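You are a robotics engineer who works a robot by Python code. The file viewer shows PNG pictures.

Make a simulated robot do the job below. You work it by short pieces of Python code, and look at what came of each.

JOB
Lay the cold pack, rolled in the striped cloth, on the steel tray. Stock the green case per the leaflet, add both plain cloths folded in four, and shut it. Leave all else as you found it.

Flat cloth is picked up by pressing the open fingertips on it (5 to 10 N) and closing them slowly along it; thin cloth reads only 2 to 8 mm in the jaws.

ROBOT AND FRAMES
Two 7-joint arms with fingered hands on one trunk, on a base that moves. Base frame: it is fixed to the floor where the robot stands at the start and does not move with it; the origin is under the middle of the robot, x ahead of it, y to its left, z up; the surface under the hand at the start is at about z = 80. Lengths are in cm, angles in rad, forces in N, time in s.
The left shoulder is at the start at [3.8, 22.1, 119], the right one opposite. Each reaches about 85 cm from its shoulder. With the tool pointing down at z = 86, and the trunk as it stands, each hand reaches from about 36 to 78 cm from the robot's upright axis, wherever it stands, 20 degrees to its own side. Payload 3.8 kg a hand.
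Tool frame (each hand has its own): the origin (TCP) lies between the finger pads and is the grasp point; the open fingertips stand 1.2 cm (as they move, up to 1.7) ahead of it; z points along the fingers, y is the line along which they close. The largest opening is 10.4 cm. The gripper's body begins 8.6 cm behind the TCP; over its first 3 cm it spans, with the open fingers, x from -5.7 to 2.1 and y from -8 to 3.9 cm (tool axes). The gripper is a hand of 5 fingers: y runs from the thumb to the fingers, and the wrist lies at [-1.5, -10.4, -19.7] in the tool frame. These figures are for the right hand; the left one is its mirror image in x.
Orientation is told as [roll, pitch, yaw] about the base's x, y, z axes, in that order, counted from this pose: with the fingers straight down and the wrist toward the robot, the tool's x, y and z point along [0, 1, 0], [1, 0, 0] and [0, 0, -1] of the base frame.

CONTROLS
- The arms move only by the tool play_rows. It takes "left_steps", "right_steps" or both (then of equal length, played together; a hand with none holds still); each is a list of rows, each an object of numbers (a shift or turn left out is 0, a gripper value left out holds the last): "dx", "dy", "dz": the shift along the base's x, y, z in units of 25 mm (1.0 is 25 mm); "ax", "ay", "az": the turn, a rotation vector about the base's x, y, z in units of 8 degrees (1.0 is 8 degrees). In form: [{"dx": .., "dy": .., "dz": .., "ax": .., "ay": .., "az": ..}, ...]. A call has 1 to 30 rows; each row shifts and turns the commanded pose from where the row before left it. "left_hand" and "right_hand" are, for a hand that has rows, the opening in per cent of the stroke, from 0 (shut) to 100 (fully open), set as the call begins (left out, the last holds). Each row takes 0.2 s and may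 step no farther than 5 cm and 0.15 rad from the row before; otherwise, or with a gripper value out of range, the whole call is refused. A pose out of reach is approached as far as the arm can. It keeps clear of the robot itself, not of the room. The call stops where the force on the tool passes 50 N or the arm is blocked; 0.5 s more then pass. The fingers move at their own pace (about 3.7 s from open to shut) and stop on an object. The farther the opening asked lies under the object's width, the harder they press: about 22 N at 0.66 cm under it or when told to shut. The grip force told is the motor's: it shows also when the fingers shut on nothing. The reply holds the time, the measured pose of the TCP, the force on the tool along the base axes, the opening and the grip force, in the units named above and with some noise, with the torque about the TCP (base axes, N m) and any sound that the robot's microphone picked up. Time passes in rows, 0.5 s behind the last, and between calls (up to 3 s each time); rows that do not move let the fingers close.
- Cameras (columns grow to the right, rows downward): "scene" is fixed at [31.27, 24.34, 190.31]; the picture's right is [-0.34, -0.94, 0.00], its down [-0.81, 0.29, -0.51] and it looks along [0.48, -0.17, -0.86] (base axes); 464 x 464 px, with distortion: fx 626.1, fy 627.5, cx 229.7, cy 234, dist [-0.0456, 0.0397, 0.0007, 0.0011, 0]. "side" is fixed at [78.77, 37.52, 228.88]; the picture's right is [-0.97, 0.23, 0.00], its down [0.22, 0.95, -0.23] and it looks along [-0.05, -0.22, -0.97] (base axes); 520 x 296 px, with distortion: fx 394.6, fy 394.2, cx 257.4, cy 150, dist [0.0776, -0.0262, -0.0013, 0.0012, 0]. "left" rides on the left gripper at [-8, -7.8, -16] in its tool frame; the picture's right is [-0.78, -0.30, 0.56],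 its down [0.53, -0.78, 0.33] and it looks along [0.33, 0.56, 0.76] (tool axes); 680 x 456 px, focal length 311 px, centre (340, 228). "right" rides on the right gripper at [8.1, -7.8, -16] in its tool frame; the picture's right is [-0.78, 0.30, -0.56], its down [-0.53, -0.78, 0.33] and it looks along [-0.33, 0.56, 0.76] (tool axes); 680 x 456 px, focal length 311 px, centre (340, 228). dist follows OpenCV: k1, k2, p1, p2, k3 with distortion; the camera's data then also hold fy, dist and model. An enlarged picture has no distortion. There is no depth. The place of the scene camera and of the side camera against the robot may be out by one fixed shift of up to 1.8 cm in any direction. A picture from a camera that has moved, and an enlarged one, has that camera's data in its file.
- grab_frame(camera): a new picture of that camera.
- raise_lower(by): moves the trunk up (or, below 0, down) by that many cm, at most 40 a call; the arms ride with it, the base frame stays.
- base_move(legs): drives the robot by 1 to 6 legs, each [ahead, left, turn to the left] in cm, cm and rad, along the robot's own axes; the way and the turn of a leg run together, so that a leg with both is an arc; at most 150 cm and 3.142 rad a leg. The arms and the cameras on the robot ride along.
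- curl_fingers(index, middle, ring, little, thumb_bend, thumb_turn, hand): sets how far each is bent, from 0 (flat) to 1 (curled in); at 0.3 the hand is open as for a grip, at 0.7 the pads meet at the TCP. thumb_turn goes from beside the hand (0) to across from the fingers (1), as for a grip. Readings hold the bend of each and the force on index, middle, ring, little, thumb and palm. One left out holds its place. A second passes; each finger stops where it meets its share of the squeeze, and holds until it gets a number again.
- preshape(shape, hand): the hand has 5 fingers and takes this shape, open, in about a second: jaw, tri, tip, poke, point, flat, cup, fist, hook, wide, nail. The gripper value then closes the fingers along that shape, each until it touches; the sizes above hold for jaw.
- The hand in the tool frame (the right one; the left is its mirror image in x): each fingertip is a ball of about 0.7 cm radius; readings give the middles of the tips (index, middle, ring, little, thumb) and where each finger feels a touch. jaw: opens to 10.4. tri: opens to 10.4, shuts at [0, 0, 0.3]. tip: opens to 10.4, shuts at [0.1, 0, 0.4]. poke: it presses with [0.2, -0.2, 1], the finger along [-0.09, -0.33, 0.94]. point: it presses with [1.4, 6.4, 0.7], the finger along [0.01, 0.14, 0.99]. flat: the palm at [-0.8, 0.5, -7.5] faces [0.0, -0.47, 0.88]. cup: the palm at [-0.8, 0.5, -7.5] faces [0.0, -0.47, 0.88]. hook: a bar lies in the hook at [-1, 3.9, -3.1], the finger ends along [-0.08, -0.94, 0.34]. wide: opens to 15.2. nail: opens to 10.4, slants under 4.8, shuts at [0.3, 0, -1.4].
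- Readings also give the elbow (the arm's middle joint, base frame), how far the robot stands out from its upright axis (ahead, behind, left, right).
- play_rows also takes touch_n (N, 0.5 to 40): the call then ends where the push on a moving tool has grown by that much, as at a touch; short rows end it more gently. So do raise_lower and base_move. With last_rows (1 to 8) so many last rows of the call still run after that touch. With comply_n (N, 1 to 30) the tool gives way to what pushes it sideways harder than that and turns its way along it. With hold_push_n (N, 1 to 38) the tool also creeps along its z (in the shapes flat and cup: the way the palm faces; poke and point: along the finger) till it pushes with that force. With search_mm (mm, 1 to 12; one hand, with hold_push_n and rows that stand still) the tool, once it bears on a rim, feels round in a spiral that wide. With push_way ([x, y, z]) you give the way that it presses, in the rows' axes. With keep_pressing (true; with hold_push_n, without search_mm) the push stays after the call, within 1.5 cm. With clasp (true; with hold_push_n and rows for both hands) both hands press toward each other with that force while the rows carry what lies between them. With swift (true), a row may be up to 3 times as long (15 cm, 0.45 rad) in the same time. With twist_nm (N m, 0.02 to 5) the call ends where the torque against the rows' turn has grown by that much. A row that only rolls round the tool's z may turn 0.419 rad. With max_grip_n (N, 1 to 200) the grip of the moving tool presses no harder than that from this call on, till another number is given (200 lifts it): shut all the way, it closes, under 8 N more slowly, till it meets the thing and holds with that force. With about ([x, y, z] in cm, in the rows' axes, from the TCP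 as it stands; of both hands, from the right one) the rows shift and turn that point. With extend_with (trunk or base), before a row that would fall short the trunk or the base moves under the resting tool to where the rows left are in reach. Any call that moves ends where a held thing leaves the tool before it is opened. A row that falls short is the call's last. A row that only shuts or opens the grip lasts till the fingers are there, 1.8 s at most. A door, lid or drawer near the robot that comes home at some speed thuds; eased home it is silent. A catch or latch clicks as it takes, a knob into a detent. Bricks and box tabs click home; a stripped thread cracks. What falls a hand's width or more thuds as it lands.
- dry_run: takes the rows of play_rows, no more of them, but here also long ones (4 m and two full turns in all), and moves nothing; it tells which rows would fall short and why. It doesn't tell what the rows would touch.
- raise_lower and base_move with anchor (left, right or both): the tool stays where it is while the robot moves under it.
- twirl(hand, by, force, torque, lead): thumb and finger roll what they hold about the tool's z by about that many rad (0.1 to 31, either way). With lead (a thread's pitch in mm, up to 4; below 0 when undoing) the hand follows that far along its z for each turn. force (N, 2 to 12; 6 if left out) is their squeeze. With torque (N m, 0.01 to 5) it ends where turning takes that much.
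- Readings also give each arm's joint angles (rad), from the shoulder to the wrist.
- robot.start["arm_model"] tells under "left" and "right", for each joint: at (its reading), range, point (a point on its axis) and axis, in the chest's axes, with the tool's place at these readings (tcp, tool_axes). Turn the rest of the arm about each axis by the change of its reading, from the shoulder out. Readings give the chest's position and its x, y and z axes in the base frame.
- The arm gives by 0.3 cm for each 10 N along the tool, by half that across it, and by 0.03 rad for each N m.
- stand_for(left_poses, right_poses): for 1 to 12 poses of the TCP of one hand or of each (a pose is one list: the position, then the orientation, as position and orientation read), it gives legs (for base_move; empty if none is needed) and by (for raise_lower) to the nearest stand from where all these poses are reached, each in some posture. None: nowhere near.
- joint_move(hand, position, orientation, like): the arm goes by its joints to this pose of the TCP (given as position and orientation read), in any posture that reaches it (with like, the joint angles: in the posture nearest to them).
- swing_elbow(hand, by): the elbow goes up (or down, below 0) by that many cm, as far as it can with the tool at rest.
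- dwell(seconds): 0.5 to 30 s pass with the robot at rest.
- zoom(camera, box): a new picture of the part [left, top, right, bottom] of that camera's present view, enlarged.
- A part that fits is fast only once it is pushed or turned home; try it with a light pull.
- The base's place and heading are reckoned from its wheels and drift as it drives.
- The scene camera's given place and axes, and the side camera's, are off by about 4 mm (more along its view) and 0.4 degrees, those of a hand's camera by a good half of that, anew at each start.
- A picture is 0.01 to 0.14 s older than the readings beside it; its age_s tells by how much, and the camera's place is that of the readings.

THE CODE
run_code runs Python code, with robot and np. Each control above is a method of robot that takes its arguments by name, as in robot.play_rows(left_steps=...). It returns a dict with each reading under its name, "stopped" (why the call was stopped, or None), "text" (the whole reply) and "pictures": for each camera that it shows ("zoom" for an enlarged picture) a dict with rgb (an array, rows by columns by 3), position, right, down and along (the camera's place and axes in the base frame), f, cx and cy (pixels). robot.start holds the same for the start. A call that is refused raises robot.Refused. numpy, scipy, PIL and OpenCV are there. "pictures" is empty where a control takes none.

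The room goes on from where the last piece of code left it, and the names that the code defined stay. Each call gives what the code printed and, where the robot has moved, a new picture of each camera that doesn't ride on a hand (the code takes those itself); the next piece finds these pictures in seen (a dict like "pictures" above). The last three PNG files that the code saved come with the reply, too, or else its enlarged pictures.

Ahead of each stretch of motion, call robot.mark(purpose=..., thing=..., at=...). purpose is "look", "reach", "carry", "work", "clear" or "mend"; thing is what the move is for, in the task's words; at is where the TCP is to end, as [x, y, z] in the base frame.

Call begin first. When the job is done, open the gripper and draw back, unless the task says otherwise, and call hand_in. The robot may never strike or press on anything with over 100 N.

Request:
begin()

```text
The code runs in /workdir/runs/start0.
clock: 0.0
left_position: [37.56, 28.9, 95.86]
left_orientation: [-0.002, 0.007, -0.004]
left_contact_force: [0.0, 0.0, 0.0]
left_ft_torque: [0.0, 0.0, 0.0]
left_grip_width: 10.37
left_grip_force: 0.1
left_shape: jaw
left_bend: [0.3, 0.3, 0.3, 0.3, 0.3, 0.97]
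left_finger forces: [0.1, 0.0, 0.0, 0.0, 0.0, 0.0]
left_fingertips: [[-0.56, 5.78, 0.3], [1.15, 5.84, 0.38], [2.87, 6.01, 0.01], [4.26, 5.69, -1.92], [0.02, -5.83, 0.15]]
left_joint angles: [-0.049, 0.585, 0.291, 2.512, 0.627, -1.714, 0.312]
left_elbow: [3.12, 38.89, 94.88]
right_position: [46.18, -7.73, 98.16]
right_orientation: [-0.002, -0.002, -0.005]
right_contact_force: [0.0, 0.0, 0.0]
right_ft_torque: [0.0, 0.0, 0.0]
right_grip_width: 10.37
right_grip_force: 0.1
right_shape: jaw
right_bend: [0.3, 0.3, 0.3, 0.3, 0.3, 0.97]
right_finger forces: [0.0, 0.1, 0.0, 0.0, 0.1, 0.0]
right_fingertips: [[0.61, 5.74, 0.32], [-1.06, 5.9, 0.4], [-2.81, 5.89, -0.06], [-4.33, 5.73, -1.94], [0.02, -5.86, 0.22]]
right_joint angles: [1.485, 0.782, -1.421, 2.166, 0.84, -1.527, 1.361]
right_elbow: [26.3, -40.61, 115.3]
trunk travel left (down, up): [-26.5, 19.1]
robot x, y, heading: [-0.1, -0.24, -0.002]
stands out: [54.0, 32.0, 46.0, 47.0]
chest position: [-0.16, -0.0, 119.33]
chest axes: [[0.9952, 0.0, -0.0976], [0.0, 1.0, 0.0], [0.0976, 0.0, 0.9952]]
at 0 s; pictures: scene, side
```

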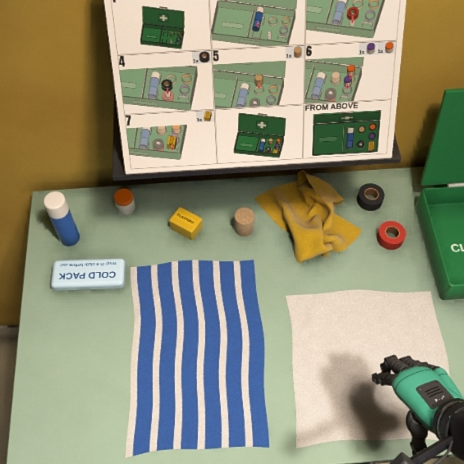

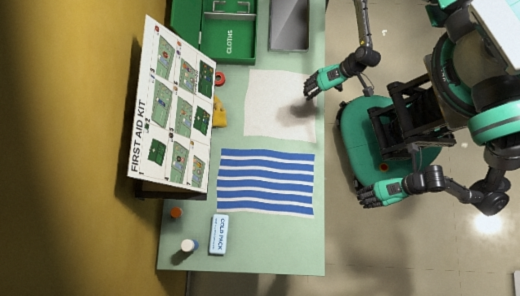

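```python
from PIL import Image
import os, json
print(robot.start.keys())
print(robot.start['arm_model'])
def save(p,name):
    Image.fromarray(np.asarray(p['rgb']).astype(np.uint8)).save(name)
for k,p in robot.start['pictures'].items():
    print(k,{a:b for a,b in p.items() if a!='rgb'})
z=robot.zoom(camera='scene',box=[100,0,410,180]); p=z['pictures']['zoom']; print(p['rgb'].shape,{a:b for a,b in p.items() if a!='rgb'}); save(p,'a.png')
z=robot.zoom(camera='side',box=[110,0,230,210]); p=z['pictures']['zoom']; save(p,'b.png')
z=robot.zoom(camera='side',box=[150,0,330,130]); p=z['pictures']['zoom']; save(p,'c.png')
```

```text
dict_keys(['stopped', 'text', 'clock', 'left_position', 'left_orientation', 'left_contact_force', 'left_ft_torque', 'left_grip_width', 'left_grip_force', 'left_shape', 'left_bend', 'left_finger forces', 'left_fingertips', 'left_joint angles', 'left_elbow', 'right_position', 'right_orientation', 'right_contact_force', 'right_ft_torque', 'right_grip_width', 'right_grip_force', 'right_shape', 'right_bend', 'right_finger forces', 'right_fingertips', 'right_joint angles', 'right_elbow', 'trunk travel left (down, up)', 'robot x, y, heading', 'stands out', 'chest position', 'chest axes', 'pictures', 'arm_model'])
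{'left': {'at': [-0.04887, 0.58503, 0.29077, 2.51101, 0.6257, -1.71339, 0.31259], 'range': [[-1.15192, 2.96706], [-0.40143, 2.56563], [-2.56563, 2.56563], [0.03491, 2.51327], [-2.86234, 2.86234], [-2.00713, 2.00713], [-3.00197, 3.00197]], 'point': [[3.98, 15.2, 0.02], [3.98, 22.11, 0.02], [3.62, 26.94, -7.27], [5.64, 38.94, -23.96], [14.19, 37.27, -17.4], [27.61, 30.47, -0.93], [31.3, 30.45, -5.01]], 'axis': [[0.0, -1.0, 0.0], [0.9988, 0.0, -0.0487], [0.0406, -0.5523, 0.8327], [0.2606, -0.7987, -0.5424], [-0.6016, 0.3051, -0.7382], [-0.2311, -0.9511, -0.2048], [-0.6713, 0.0035, 0.7411]], 'slides': [False, False, False, False, False, False, False], 'tcp': [39.78, 28.9, -19.63], 'tool_axes': [[0.0032, 1.0, -0.0018], [0.9959, -0.0031, 0.0901], [0.0901, -0.0021, -0.9959]]}, 'right': {'at': [1.4858, 0.78103, -1.42105, 2.16613, 0.83985, -1.52734, 1.36118], 'range': [[-1.15192, 2.96706], [-0.40143, 2.56563], [-2.56563, 2.56563], [0.03491, 2.51327], [-2.86234, 2.86234], [-2.00713, 2.00713], [-3.00197, 3.00197]], 'point': [[3.98, -15.21, 0.02], [3.98, -22.11, 0.02], [10.18, -28.28, -0.5], [26.73, -40.6, -1.47], [31.61, -30.91, -0.34], [35.8, -9.14, 2.07], [39.53, -9.16, -1.97]], 'axis': [[0.0, -1.0, 0.0], [-0.0848, 0.0, -0.9964], [0.7076, -0.704, -0.0602], [-0.0208, -0.106, 0.9942], [0.1879, 0.9762, 0.108], [0.7172, -0.2115, 0.6639], [0.6785, -0.0049, -0.7346]], 'slides': [False, False, False, False, False, False, False], 'tcp': [48.17, -7.73, -16.51], 'tool_axes': [[0.0059, 1.0, -0.0012], [0.995, -0.0058, 0.0999], [0.0998, -0.0018, -0.995]]}}
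scene {'position': array([ 31.27,  24.34, 190.31]), 'right': array([-0.34  , -0.9404,  0.    ]), 'down': array([-0.8071,  0.2918, -0.5133]), 'along': array([ 0.4827, -0.1745, -0.8582]), 'f': 626.1, 'cx': 229.7, 'cy': 234.0, 'fy': 627.5, 'dist': array([-0.0456,  0.0397,  0.0007,  0.0011,  0.    ]), 'model': 'radial', 'age_s': 0.094}
right {'position': array([ 38.5 ,   0.34, 114.  ]), 'right': array([ 0.2905, -0.7777,  0.5576]), 'down': array([-0.7796, -0.5302, -0.3333]), 'along': array([ 0.5548, -0.3379, -0.7602]), 'f': 310.9, 'cx': 340.0, 'cy': 228.0, 'age_s': 0.037}
left {'position': array([ 29.78,  21.  , 111.9 ]), 'right': array([-0.3034, -0.7756, -0.5535]), 'down': array([-0.7778,  0.5372, -0.3264]), 'along': array([ 0.5505,  0.3315, -0.7662]), 'f': 310.9, 'cx': 340.0, 'cy': 228.0, 'age_s': 0.05}
side {'position': array([ 78.77,  37.52, 228.88]), 'right': array([-0.9735,  0.2286,  0.    ]), 'down': array([ 0.2225,  0.9474, -0.2302]), 'along': array([-0.0526, -0.2241, -0.9732]), 'f': 394.6, 'cx': 257.4, 'cy': 150.0, 'fy': 394.2, 'dist': array([ 0.0776, -0.0262, -0.0013,  0.0012,  0.    ]), 'model': 'radial', 'age_s': 0.086}
(464, 464, 3) {'position': array([ 31.27,  24.34, 190.31]), 'right': array([-0.34  , -0.9404,  0.    ]), 'down': array([-0.8071,  0.2918, -0.5133]), 'along': array([ 0.4827, -0.1745, -0.8582]), 'f': 929.7, 'cx': 194.2, 'cy': 351.8, 'age_s': 0.094}
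at 0 s; pictures: a.png, b.png, c.png
```

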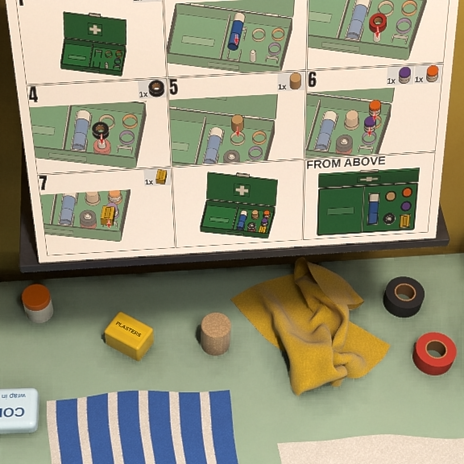

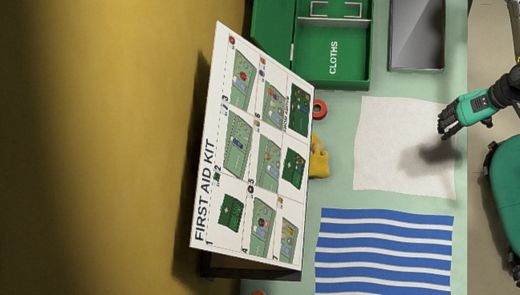

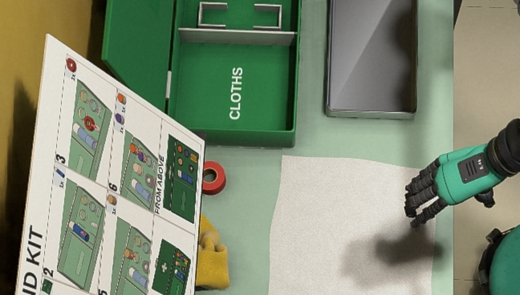

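```python
import cv2
def zm(cam,box):
    return robot.zoom(camera=cam,box=box)['pictures']['zoom']
def tile(ims,cols,name,scale=1):
    h=max(i.shape[0] for i in ims); w=max(i.shape[1] for i in ims)
    rows=(len(ims)+cols-1)//cols
    out=np.zeros((rows*h,cols*w,3),np.uint8)
    for k,i in enumerate(ims):
        r,c=divmod(k,cols); out[r*h:r*h+i.shape[0],c*w:c*w+i.shape[1]]=i
    if scale!=1: out=cv2.resize(out,None,fx=scale,fy=scale,interpolation=cv2.INTER_CUBIC)
    Image.fromarray(out).save(name)
boxes=[[110,0,210,100],[205,0,305,100],[300,0,400,100],[115,45,215,145],[208,40,308,140],[300,35,400,135],[118,95,218,195],[210,90,310,190],[300,85,400,185]]
tile([zm('scene',b)['rgb'] for b in boxes],3,'a.png')
L=robot.grab_frame(camera='left')['pictures']['left']; R=robot.grab_frame(camera='right')['pictures']['right']
tile([L['rgb'],R['rgb']],1,'b.png',1.5)
ims=[np.rot90(zm('side',b)['rgb'],-1) for b in [[125,110,225,200],[125,60,225,140],[125,10,225,100]]]
tile(ims,3,'c.png',1.5)
```

```text
at 0 s; pictures: a.png, b.png, c.png
```

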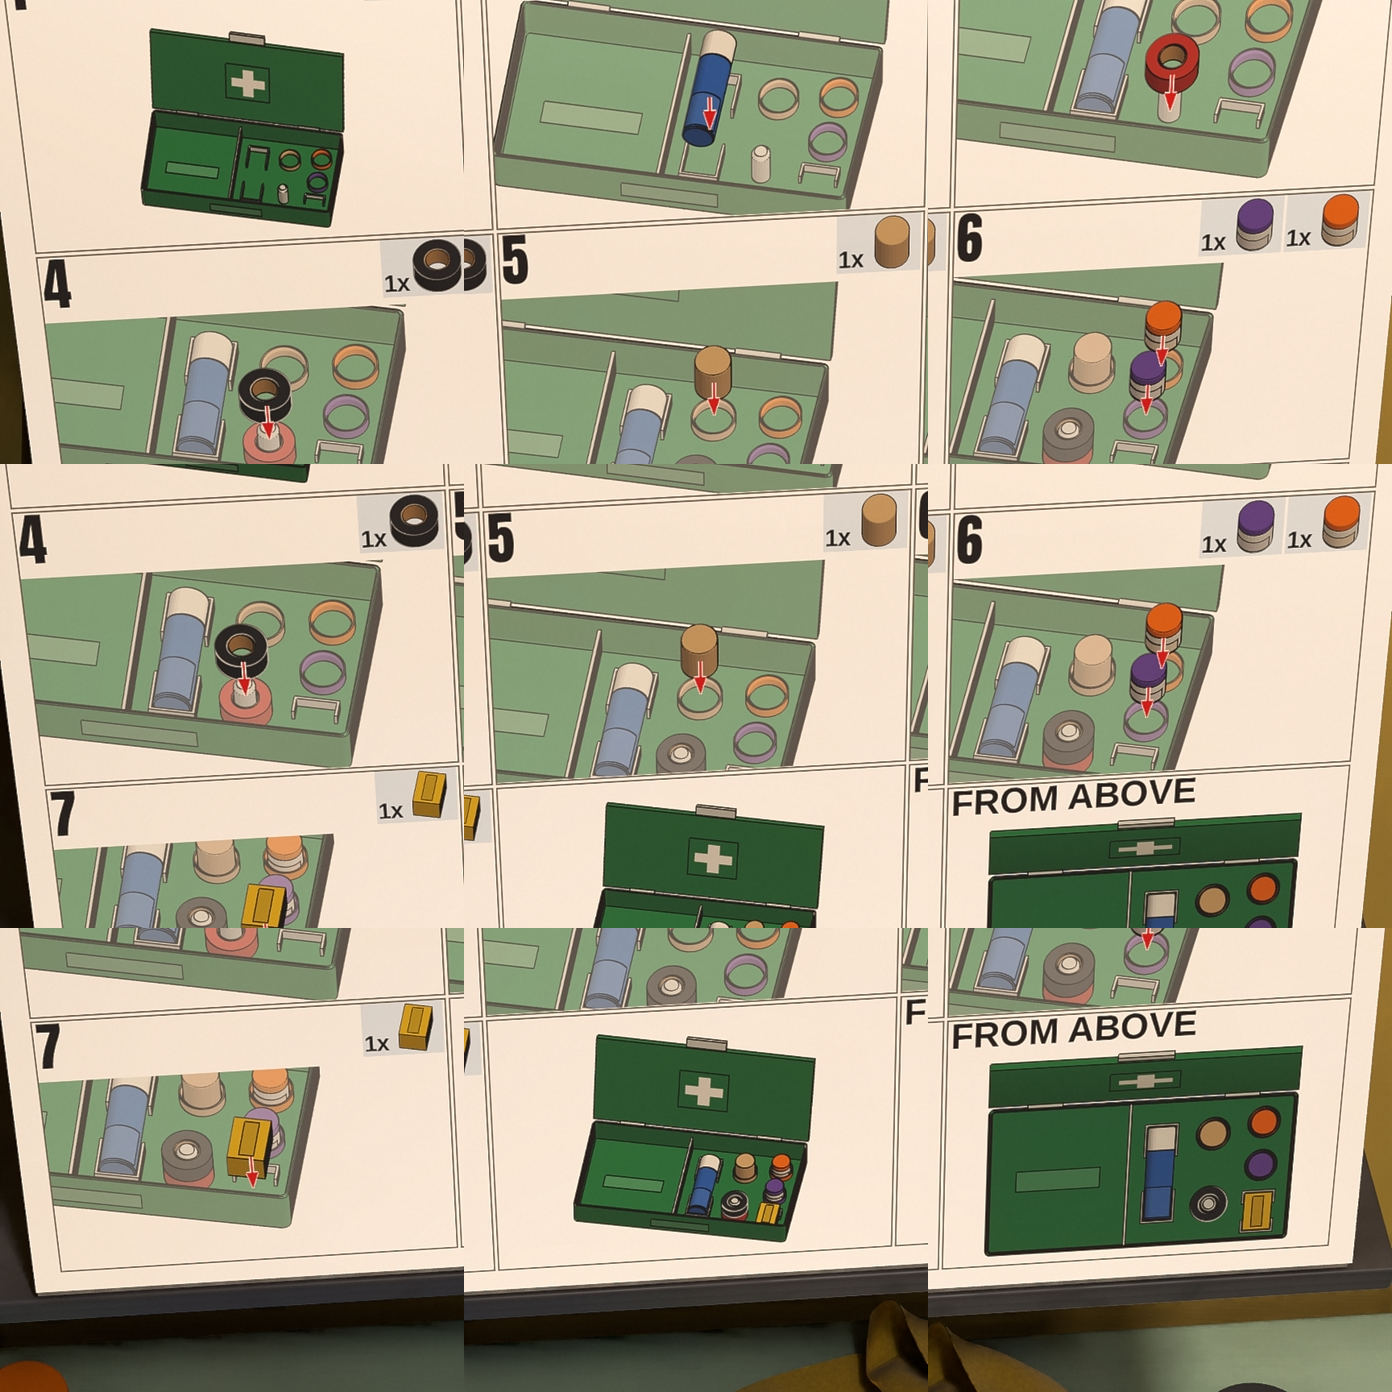

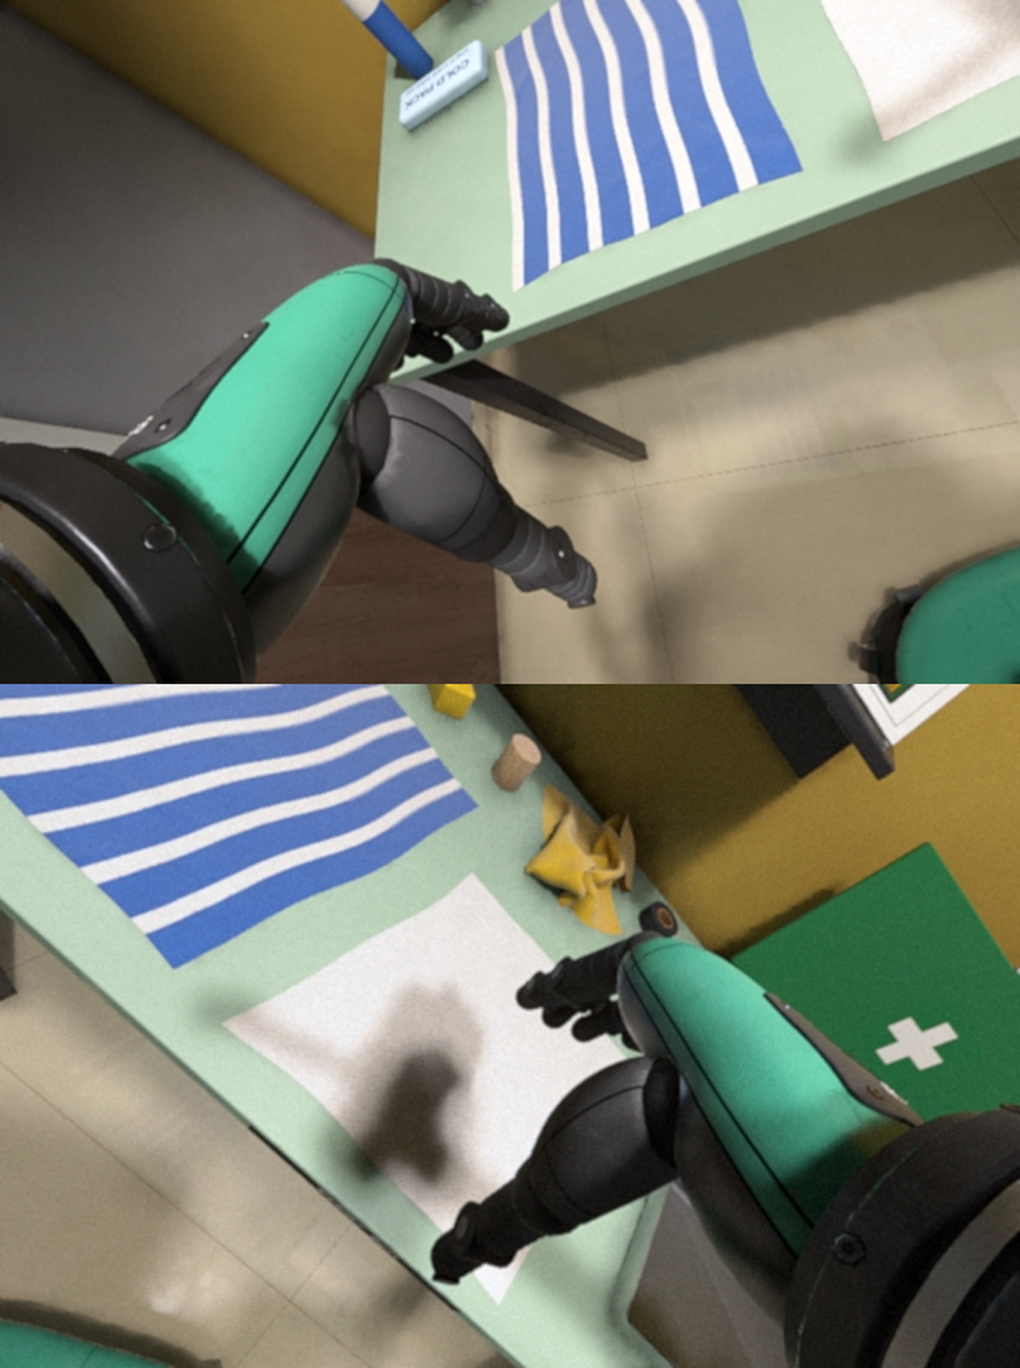

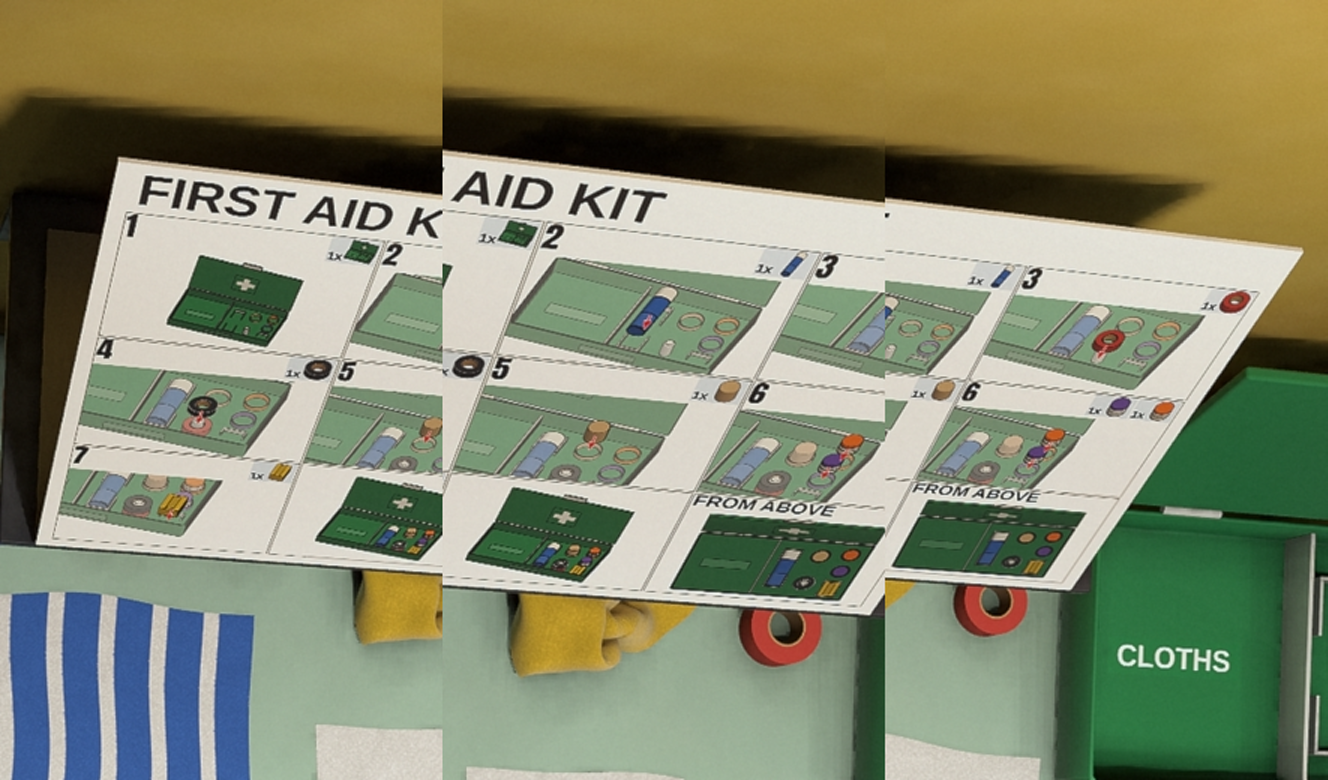

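```python
boxes=[[30,180,140,300],[100,170,210,270],[200,170,310,270],[250,160,370,280],[340,160,430,260],[384,80,464,330]]
tile([zm('scene',b)['rgb'] for b in boxes],3,'a.png')
boxes=[[150,195,240,275],[190,0,270,70],[255,0,335,70],[200,60,260,135]]
tile([zm('side',b)['rgb'] for b in boxes],2,'b.png',1.3)
tile([zm('right',[330,0,480,200])['rgb'],zm('left',[210,0,360,100])['rgb']],1,'c.png',1.3)
```

```text
at 0 s; pictures: a.png, b.png, c.png
```

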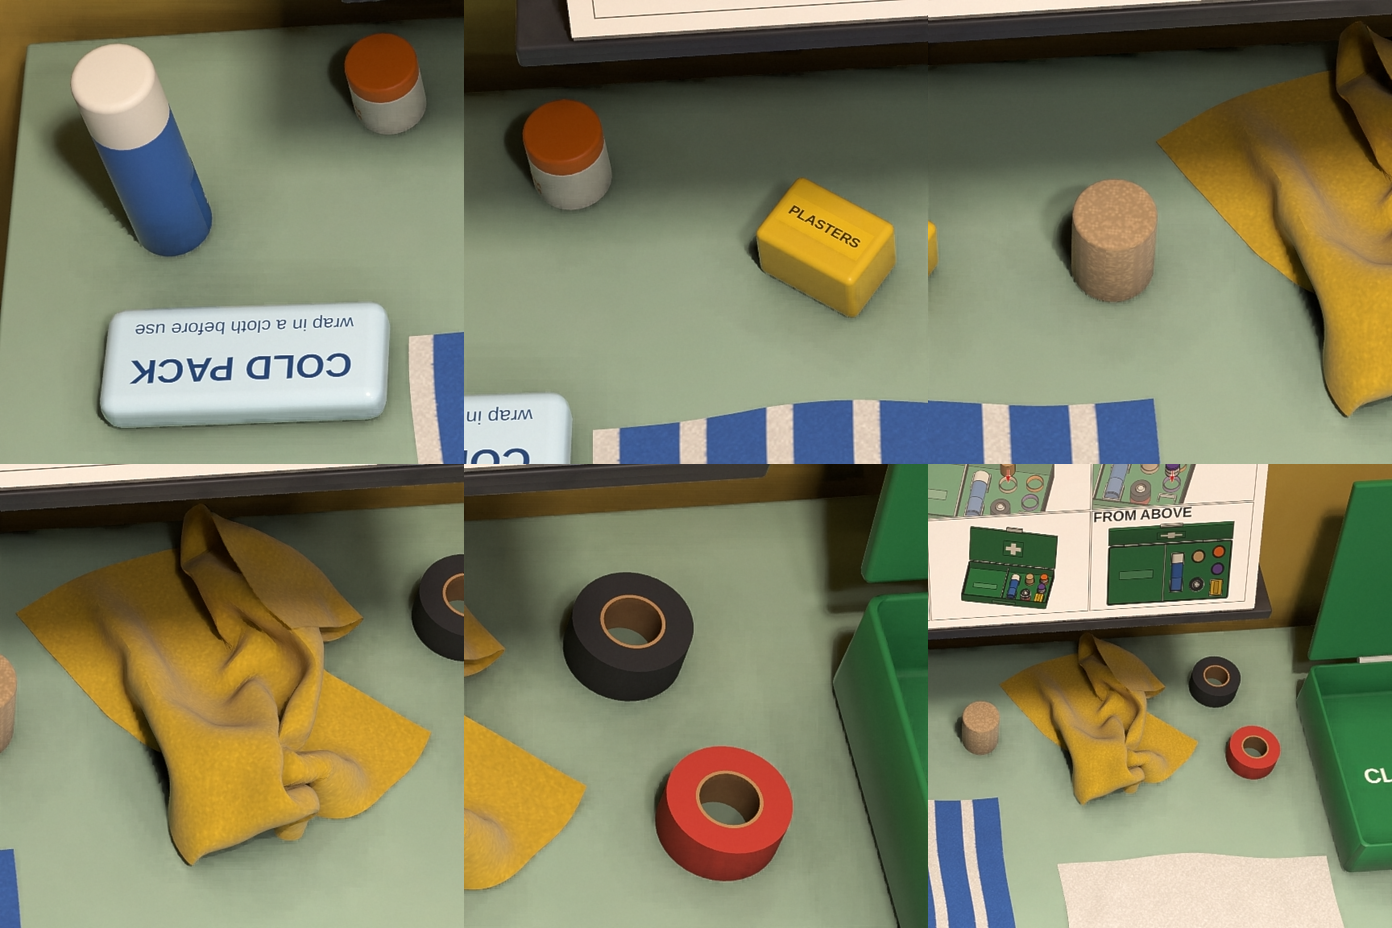

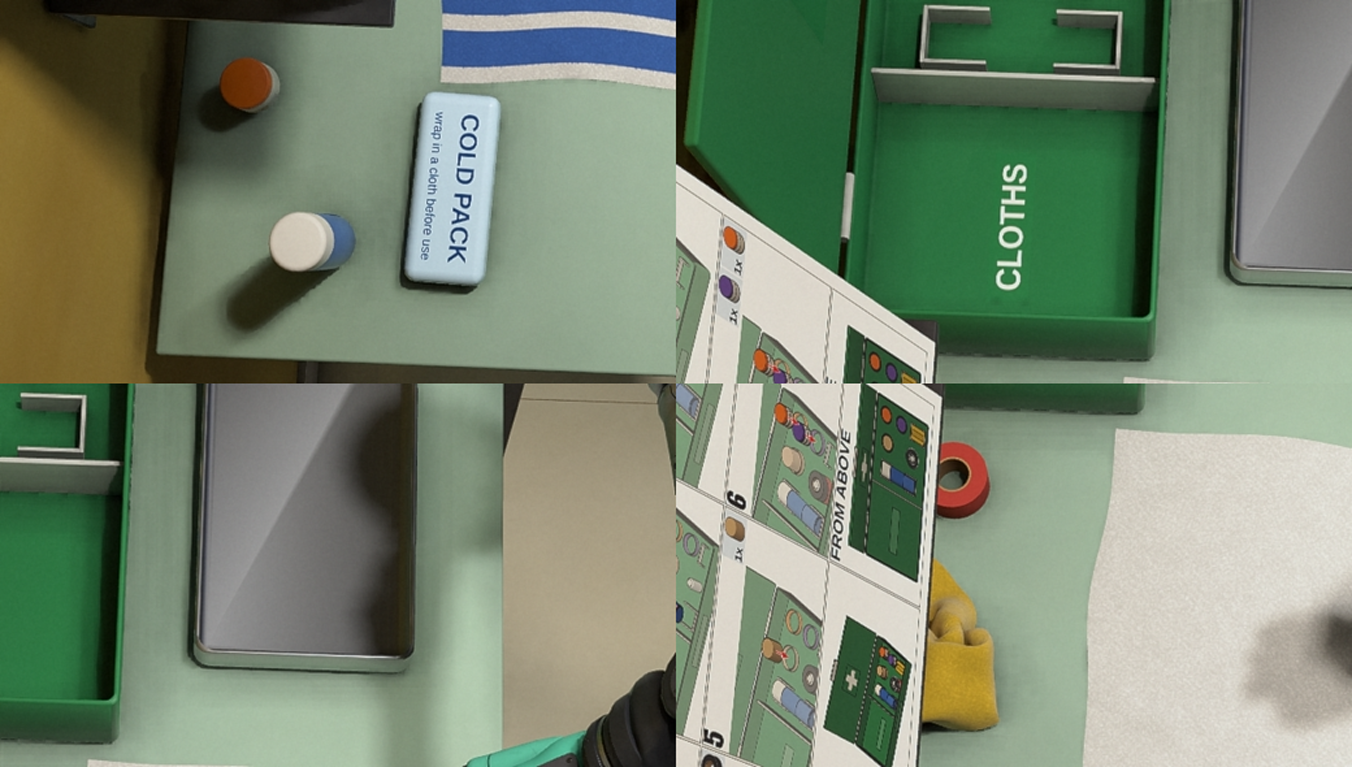

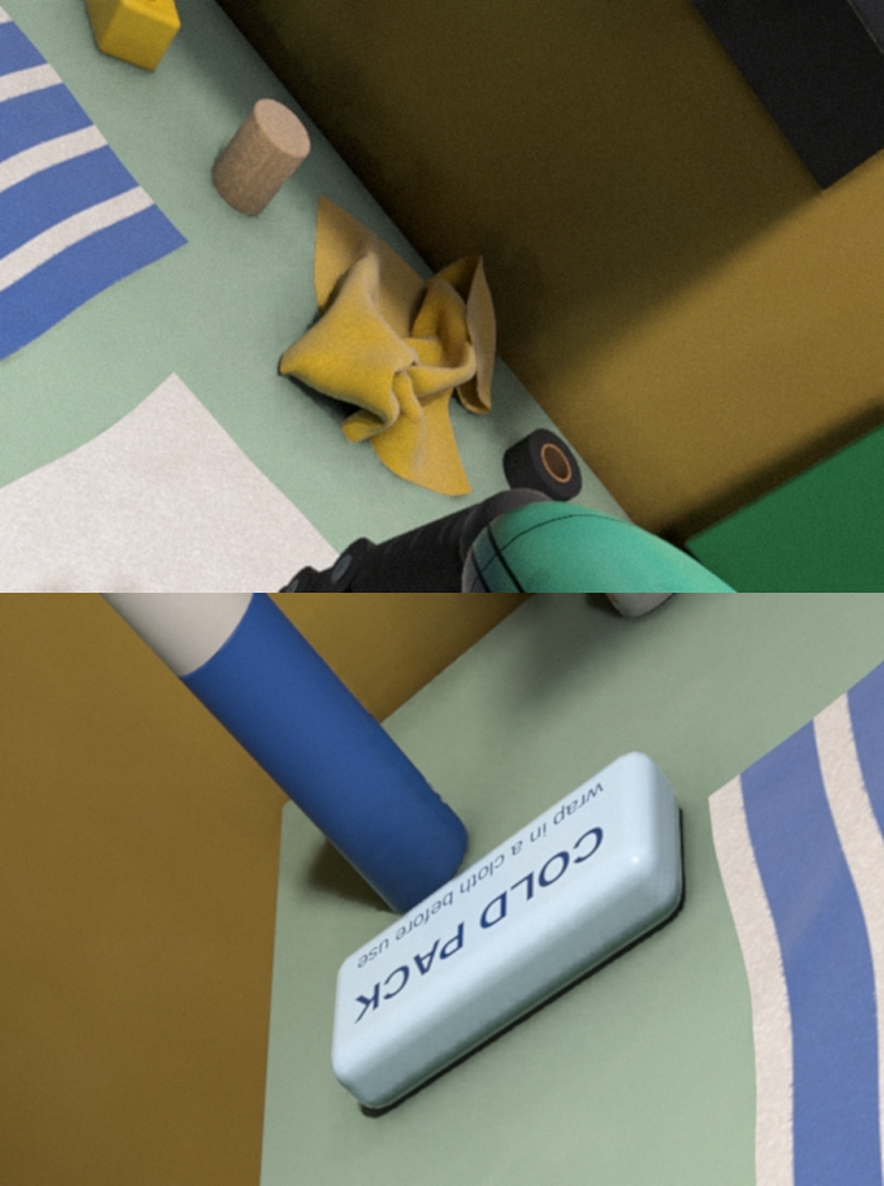

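```python
from scipy.spatial.transform import Rotation as Rot
np.set_printoptions(precision=2,suppress=True,linewidth=160)
def Kd(p):
    K=np.array([[p['f'],0,p['cx']],[0,p.get('fy',p['f']),p['cy']],[0,0,1.]])
    d=np.array(p.get('dist',np.zeros(5)),float)
    return K,d
def RC(p): return np.array([p['right'],p['down'],p['along']],float)
def ray(p,u,v):
    K,d=Kd(p)
    xy=cv2.undistortPoints(np.array([[[u,v]]],float),K,d)[0,0]
    r=RC(p).T@np.array([xy[0],xy[1],1.]); return np.array(p['position'],float),r/np.linalg.norm(r)
def onz(p,u,v,z):
    o,r=ray(p,u,v); return o+r*(z-o[2])/r[2]
def proj(p,P):
    P=np.atleast_2d(np.array(P,float)); K,d=Kd(p)
    c=(P-np.array(p['position']))@RC(p).T
    x=c[:,0]/c[:,2]; y=c[:,1]/c[:,2]; r2=x*x+y*y
    k1,k2,p1,p2,k3=d; s=1+k1*r2+k2*r2**2+k3*r2**3
    xd=x*s+2*p1*x*y+p2*(r2+2*x*x); yd=y*s+p1*(r2+2*y*y)+2*p2*x*y
    uv=np.stack([K[0,0]*xd+K[0,2],K[1,1]*yd+K[1,2]],1); uv[c[:,2]<=0]=-1e4
    return uv
def tri(obs):
    A=np.zeros((3,3)); b=np.zeros(3); rs=[]
    for p,u,v in obs:
        o,r=ray(p,u,v); M=np.eye(3)-np.outer(r,r); A+=M; b+=M@o; rs.append((o,M))
    X=np.linalg.solve(A,b); return X,[round(float(np.linalg.norm(M@(X-o))),2) for o,M in rs]
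S0=robot.start['pictures']['scene']; D0=robot.start['pictures']['side']; L0=L; R0=R
# cloth corners
print('striped',tri([(S0,127,456),(D0,313.5,218),(L0,343,193)]))
print('striped',tri([(S0,269,447),(D0,315,154),(L0,534,113),(R0,116,189)]))
print('striped',tri([(S0,130,267),(D0,216.5,212),(L0,331,34)]))
print('striped',tri([(S0,254,260),(D0,221,149),(R0,318,81)]))
print('white',tri([(S0,297,446),(D0,316,141),(L0,589,93),(R0,148,227)]))
print('white',tri([(S0,286,295),(D0,243.5,135),(R0,314,126)]))
print('white',tri([(S0,431,291),(D0,248,68.5)]))
for n,p,u,v in [('tab FL side',D0,325,275),('tab BL side',D0,157,269),('tab F side',D0,326,5),('BL scene',S0,33,191),('B scene',S0,410,169),('L scene',S0,7,460)]:
    print(n,onz(p,u,v,80))
```

```text
striped (array([57.11, 32.96, 80.59]), [0.74, 0.7, 0.69])
striped (array([50.61,  9.74, 80.89]), [0.54, 1.03, 0.48, 1.3])
striped (array([91.71, 22.74, 80.03]), [1.12, 0.7, 0.79])
striped (array([84.77, -0.57, 81.19]), [0.61, 0.65, 0.74])
white (array([48.95,  5.31, 81.14]), [0.63, 0.97, 0.68, 1.04])
white (array([75.17, -3.61, 81.77]), [0.82, 0.54, 0.68])
white (array([ 66.9 , -29.44,  82.67]), [0.09, 0.09])
tab FL side [57.73 53.55 80.  ]
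tab BL side [115.83  37.76  80.  ]
tab F side [ 28.54 -50.95  80.  ]
BL scene [117.84  38.08  80.  ]
B scene [ 95.47 -40.97  80.  ]
L scene [64.17 52.8  80.  ]
at 0 s; pictures: none, as the robot has not moved
```

```python
TH=-0.272
def setTH(t):
    global TH,EU,EV,RT
    TH=t; EU=np.array([np.cos(t),np.sin(t),0]); EV=np.array([-np.sin(t),np.cos(t),0]); RT=np.stack([EU,EV,[0,0,1]],1)
setTH(TH)
def T2B(P): return np.array(P,float)@RT.T
def B2T(P): return np.array(P,float)@RT
def ortho(ps,z,ur,vr,s=10,grid=5):
    # picture: up = +u, left = +v
    if isinstance(ps,dict): ps=[ps]
    us=np.arange(ur[1],ur[0],-1/s); vs=np.arange(vr[1],vr[0],-1/s)
    V,U=np.meshgrid(vs,us)
    P=T2B(np.stack([U.ravel(),V.ravel(),np.full(U.size,z)],1))
    out=np.zeros(U.shape+(3,),np.uint8)
    for p in ps:
        uv=proj(p,P).astype(np.float32).reshape(U.shape+(2,))
        im=np.asarray(p['rgb']).astype(np.uint8)
        w=cv2.remap(im,uv[...,0],uv[...,1],cv2.INTER_CUBIC)
        m=(uv[...,0]>=0)&(uv[...,0]<=im.shape[1]-1)&(uv[...,1]>=0)&(uv[...,1]<=im.shape[0]-1)
        out[m]=w[m]
    if grid:
        ov=out.copy()
        for u in np.arange(np.ceil(ur[0]/grid)*grid,ur[1],grid):
            y=int(round((ur[1]-u)*s)); cv2.line(ov,(0,y),(out.shape[1],y),(255,0,255),1)
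        for v in np.arange(np.ceil(vr[0]/grid)*grid,vr[1],grid):
            x=int(round((vr[1]-v)*s)); cv2.line(ov,(x,0),(x,out.shape[0]),(255,0,255),1)
        out=cv2.addWeighted(ov,0.3,out,0.7,0)
        for u in np.arange(np.ceil(ur[0]/grid)*grid,ur[1],grid):
            y=int(round((ur[1]-u)*s)); cv2.putText(out,'%g'%u,(2,y-2),0,0.4,(255,255,0),1)
        for v in np.arange(np.ceil(vr[0]/grid)*grid,vr[1],grid):
            x=int(round((vr[1]-v)*s)); cv2.putText(out,'%g'%v,(x+2,12),0,0.4,(255,255,0),1)
    return out
def hires(cam,n=3,box=None):
    W,H={'scene':(464,464),'side':(520,296),'left':(680,456),'right':(680,456)}[cam]
    if box is None: box=[0,0,W,H]
    w=(box[2]-box[0])/n; h=(box[3]-box[1])/n
    return [zm(cam,[max(0,box[0]+i*w-2),max(0,box[1]+j*h-2),min(W,box[0]+(i+1)*w+2),min(H,box[1]+(j+1)*h+2)]) for i in range(n) for j in range(n)]
HS0=hires('scene',3); HD0=hires('side',3,[130,0,400,296])
Image.fromarray(ortho(HS0,80,(35,110),(-45,75),12)).save('a.png')
Image.fromarray(ortho(HD0,80,(35,110),(-45,75),12)).save('b.png')
tile([ortho(L0,80,(35,110),(-45,75),8),ortho(R0,80,(35,110),(-45,75),8)],1,'c.png')
```

```text
at 0 s; pictures: a.png, b.png, c.png
```

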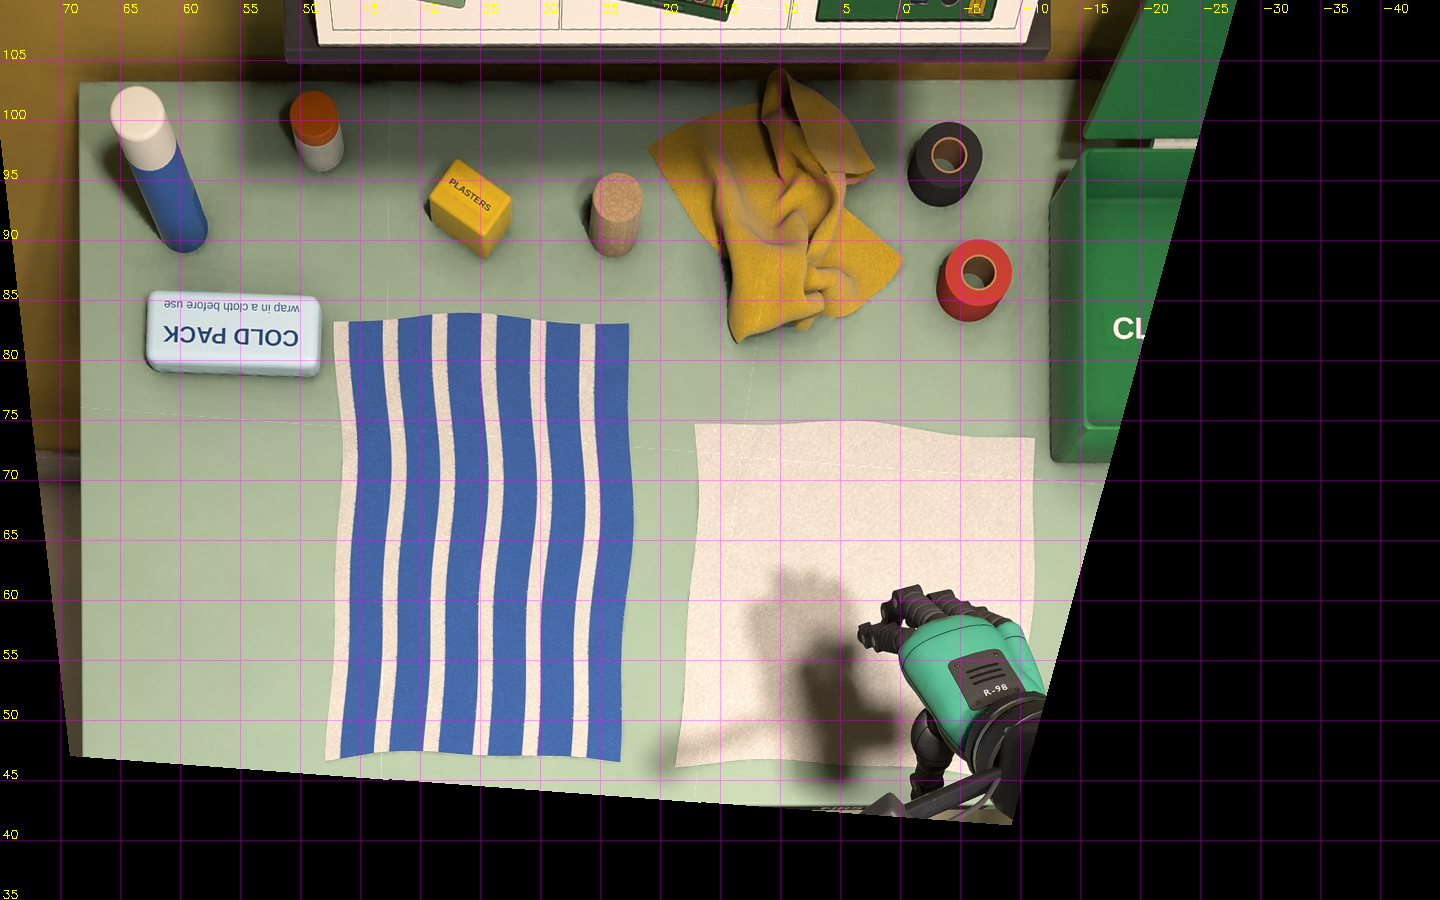

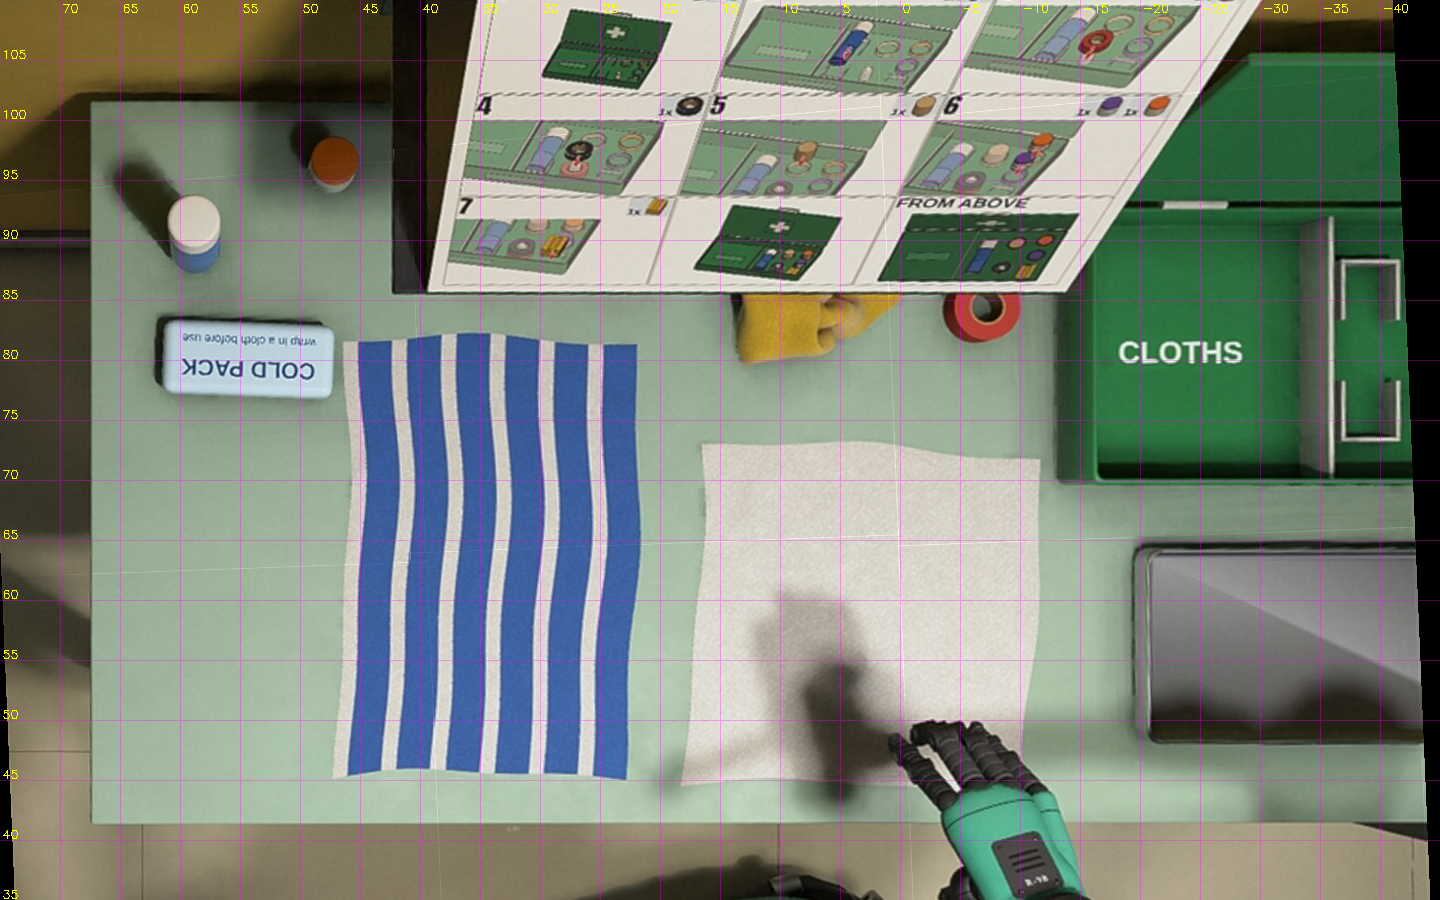

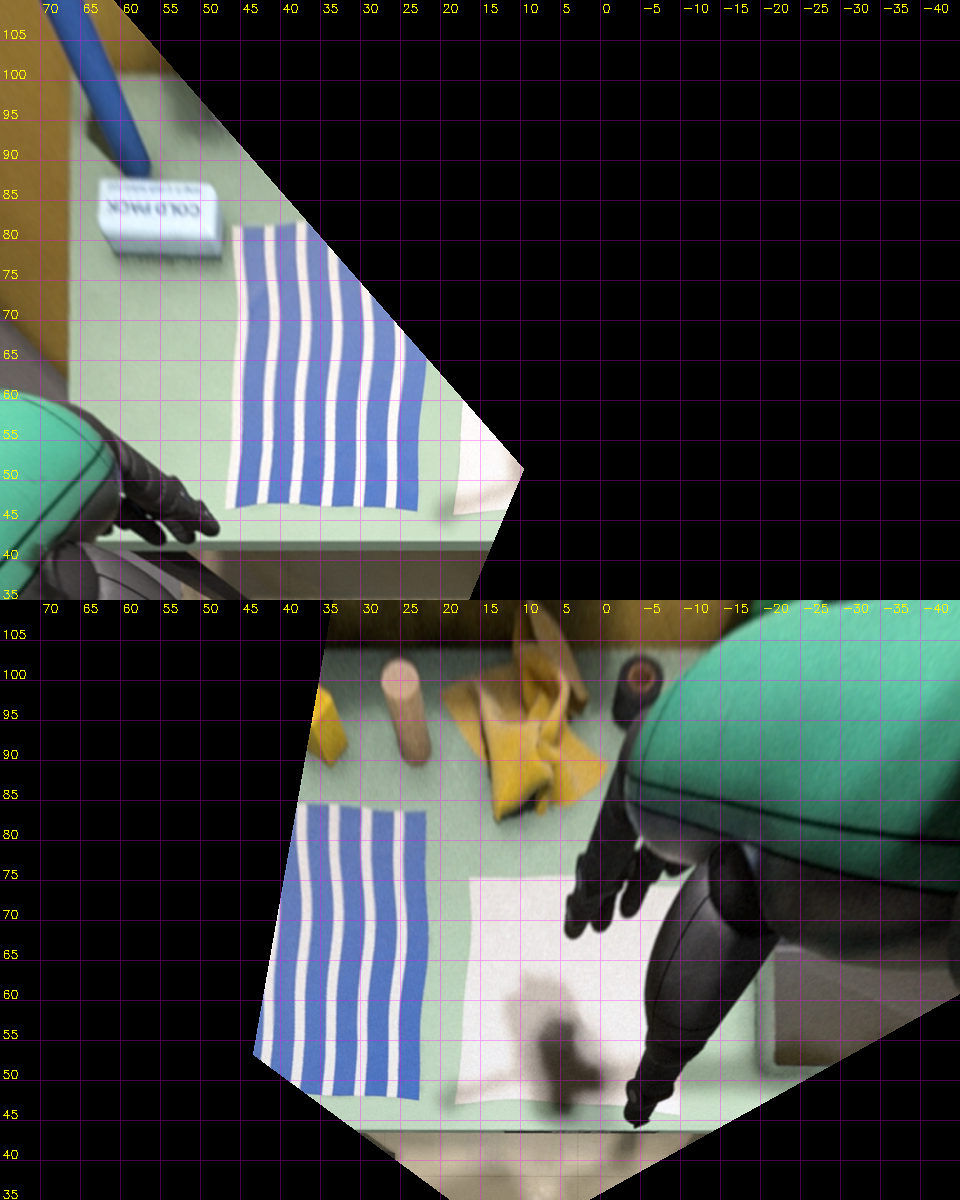

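```python
tile([zm('side',[300,0,520,130])['rgb'],zm('side',[300,90,520,230])['rgb'],zm('side',[320,80,440,200])['rgb'],zm('side',[300,170,520,296])['rgb']],2,'a.png',1.4)
tile([zm('right',[440,0,680,200])['rgb'],zm('left',[230,200,680,456])['rgb']],1,'b.png',1.4)
for z in (10,20,30): print(z,B2T(onz(D0,338,125,z)),B2T(onz(D0,350,172,z)))
print(B2T(onz(L0,428,304,0)),B2T(onz(L0,595,420,20)),B2T(onz(L0,595,420,10)))
print('cams',B2T(S0['position']),B2T(D0['position']))
```

```text
10 [ 22.16 -11.14  10.  ] [15.63 16.11 10.  ]
20 [24.15 -8.01 20.  ] [17.92 17.99 20.  ]
30 [26.15 -4.88 30.  ] [20.22 19.87 30.  ]
[45.26 62.61  0.  ] [11.45 26.81 20.  ] [10.19 26.66 10.  ]
cams [ 23.58  31.85 190.31] [ 65.79  57.3  228.88]
at 0 s; pictures: a.png, b.png
```

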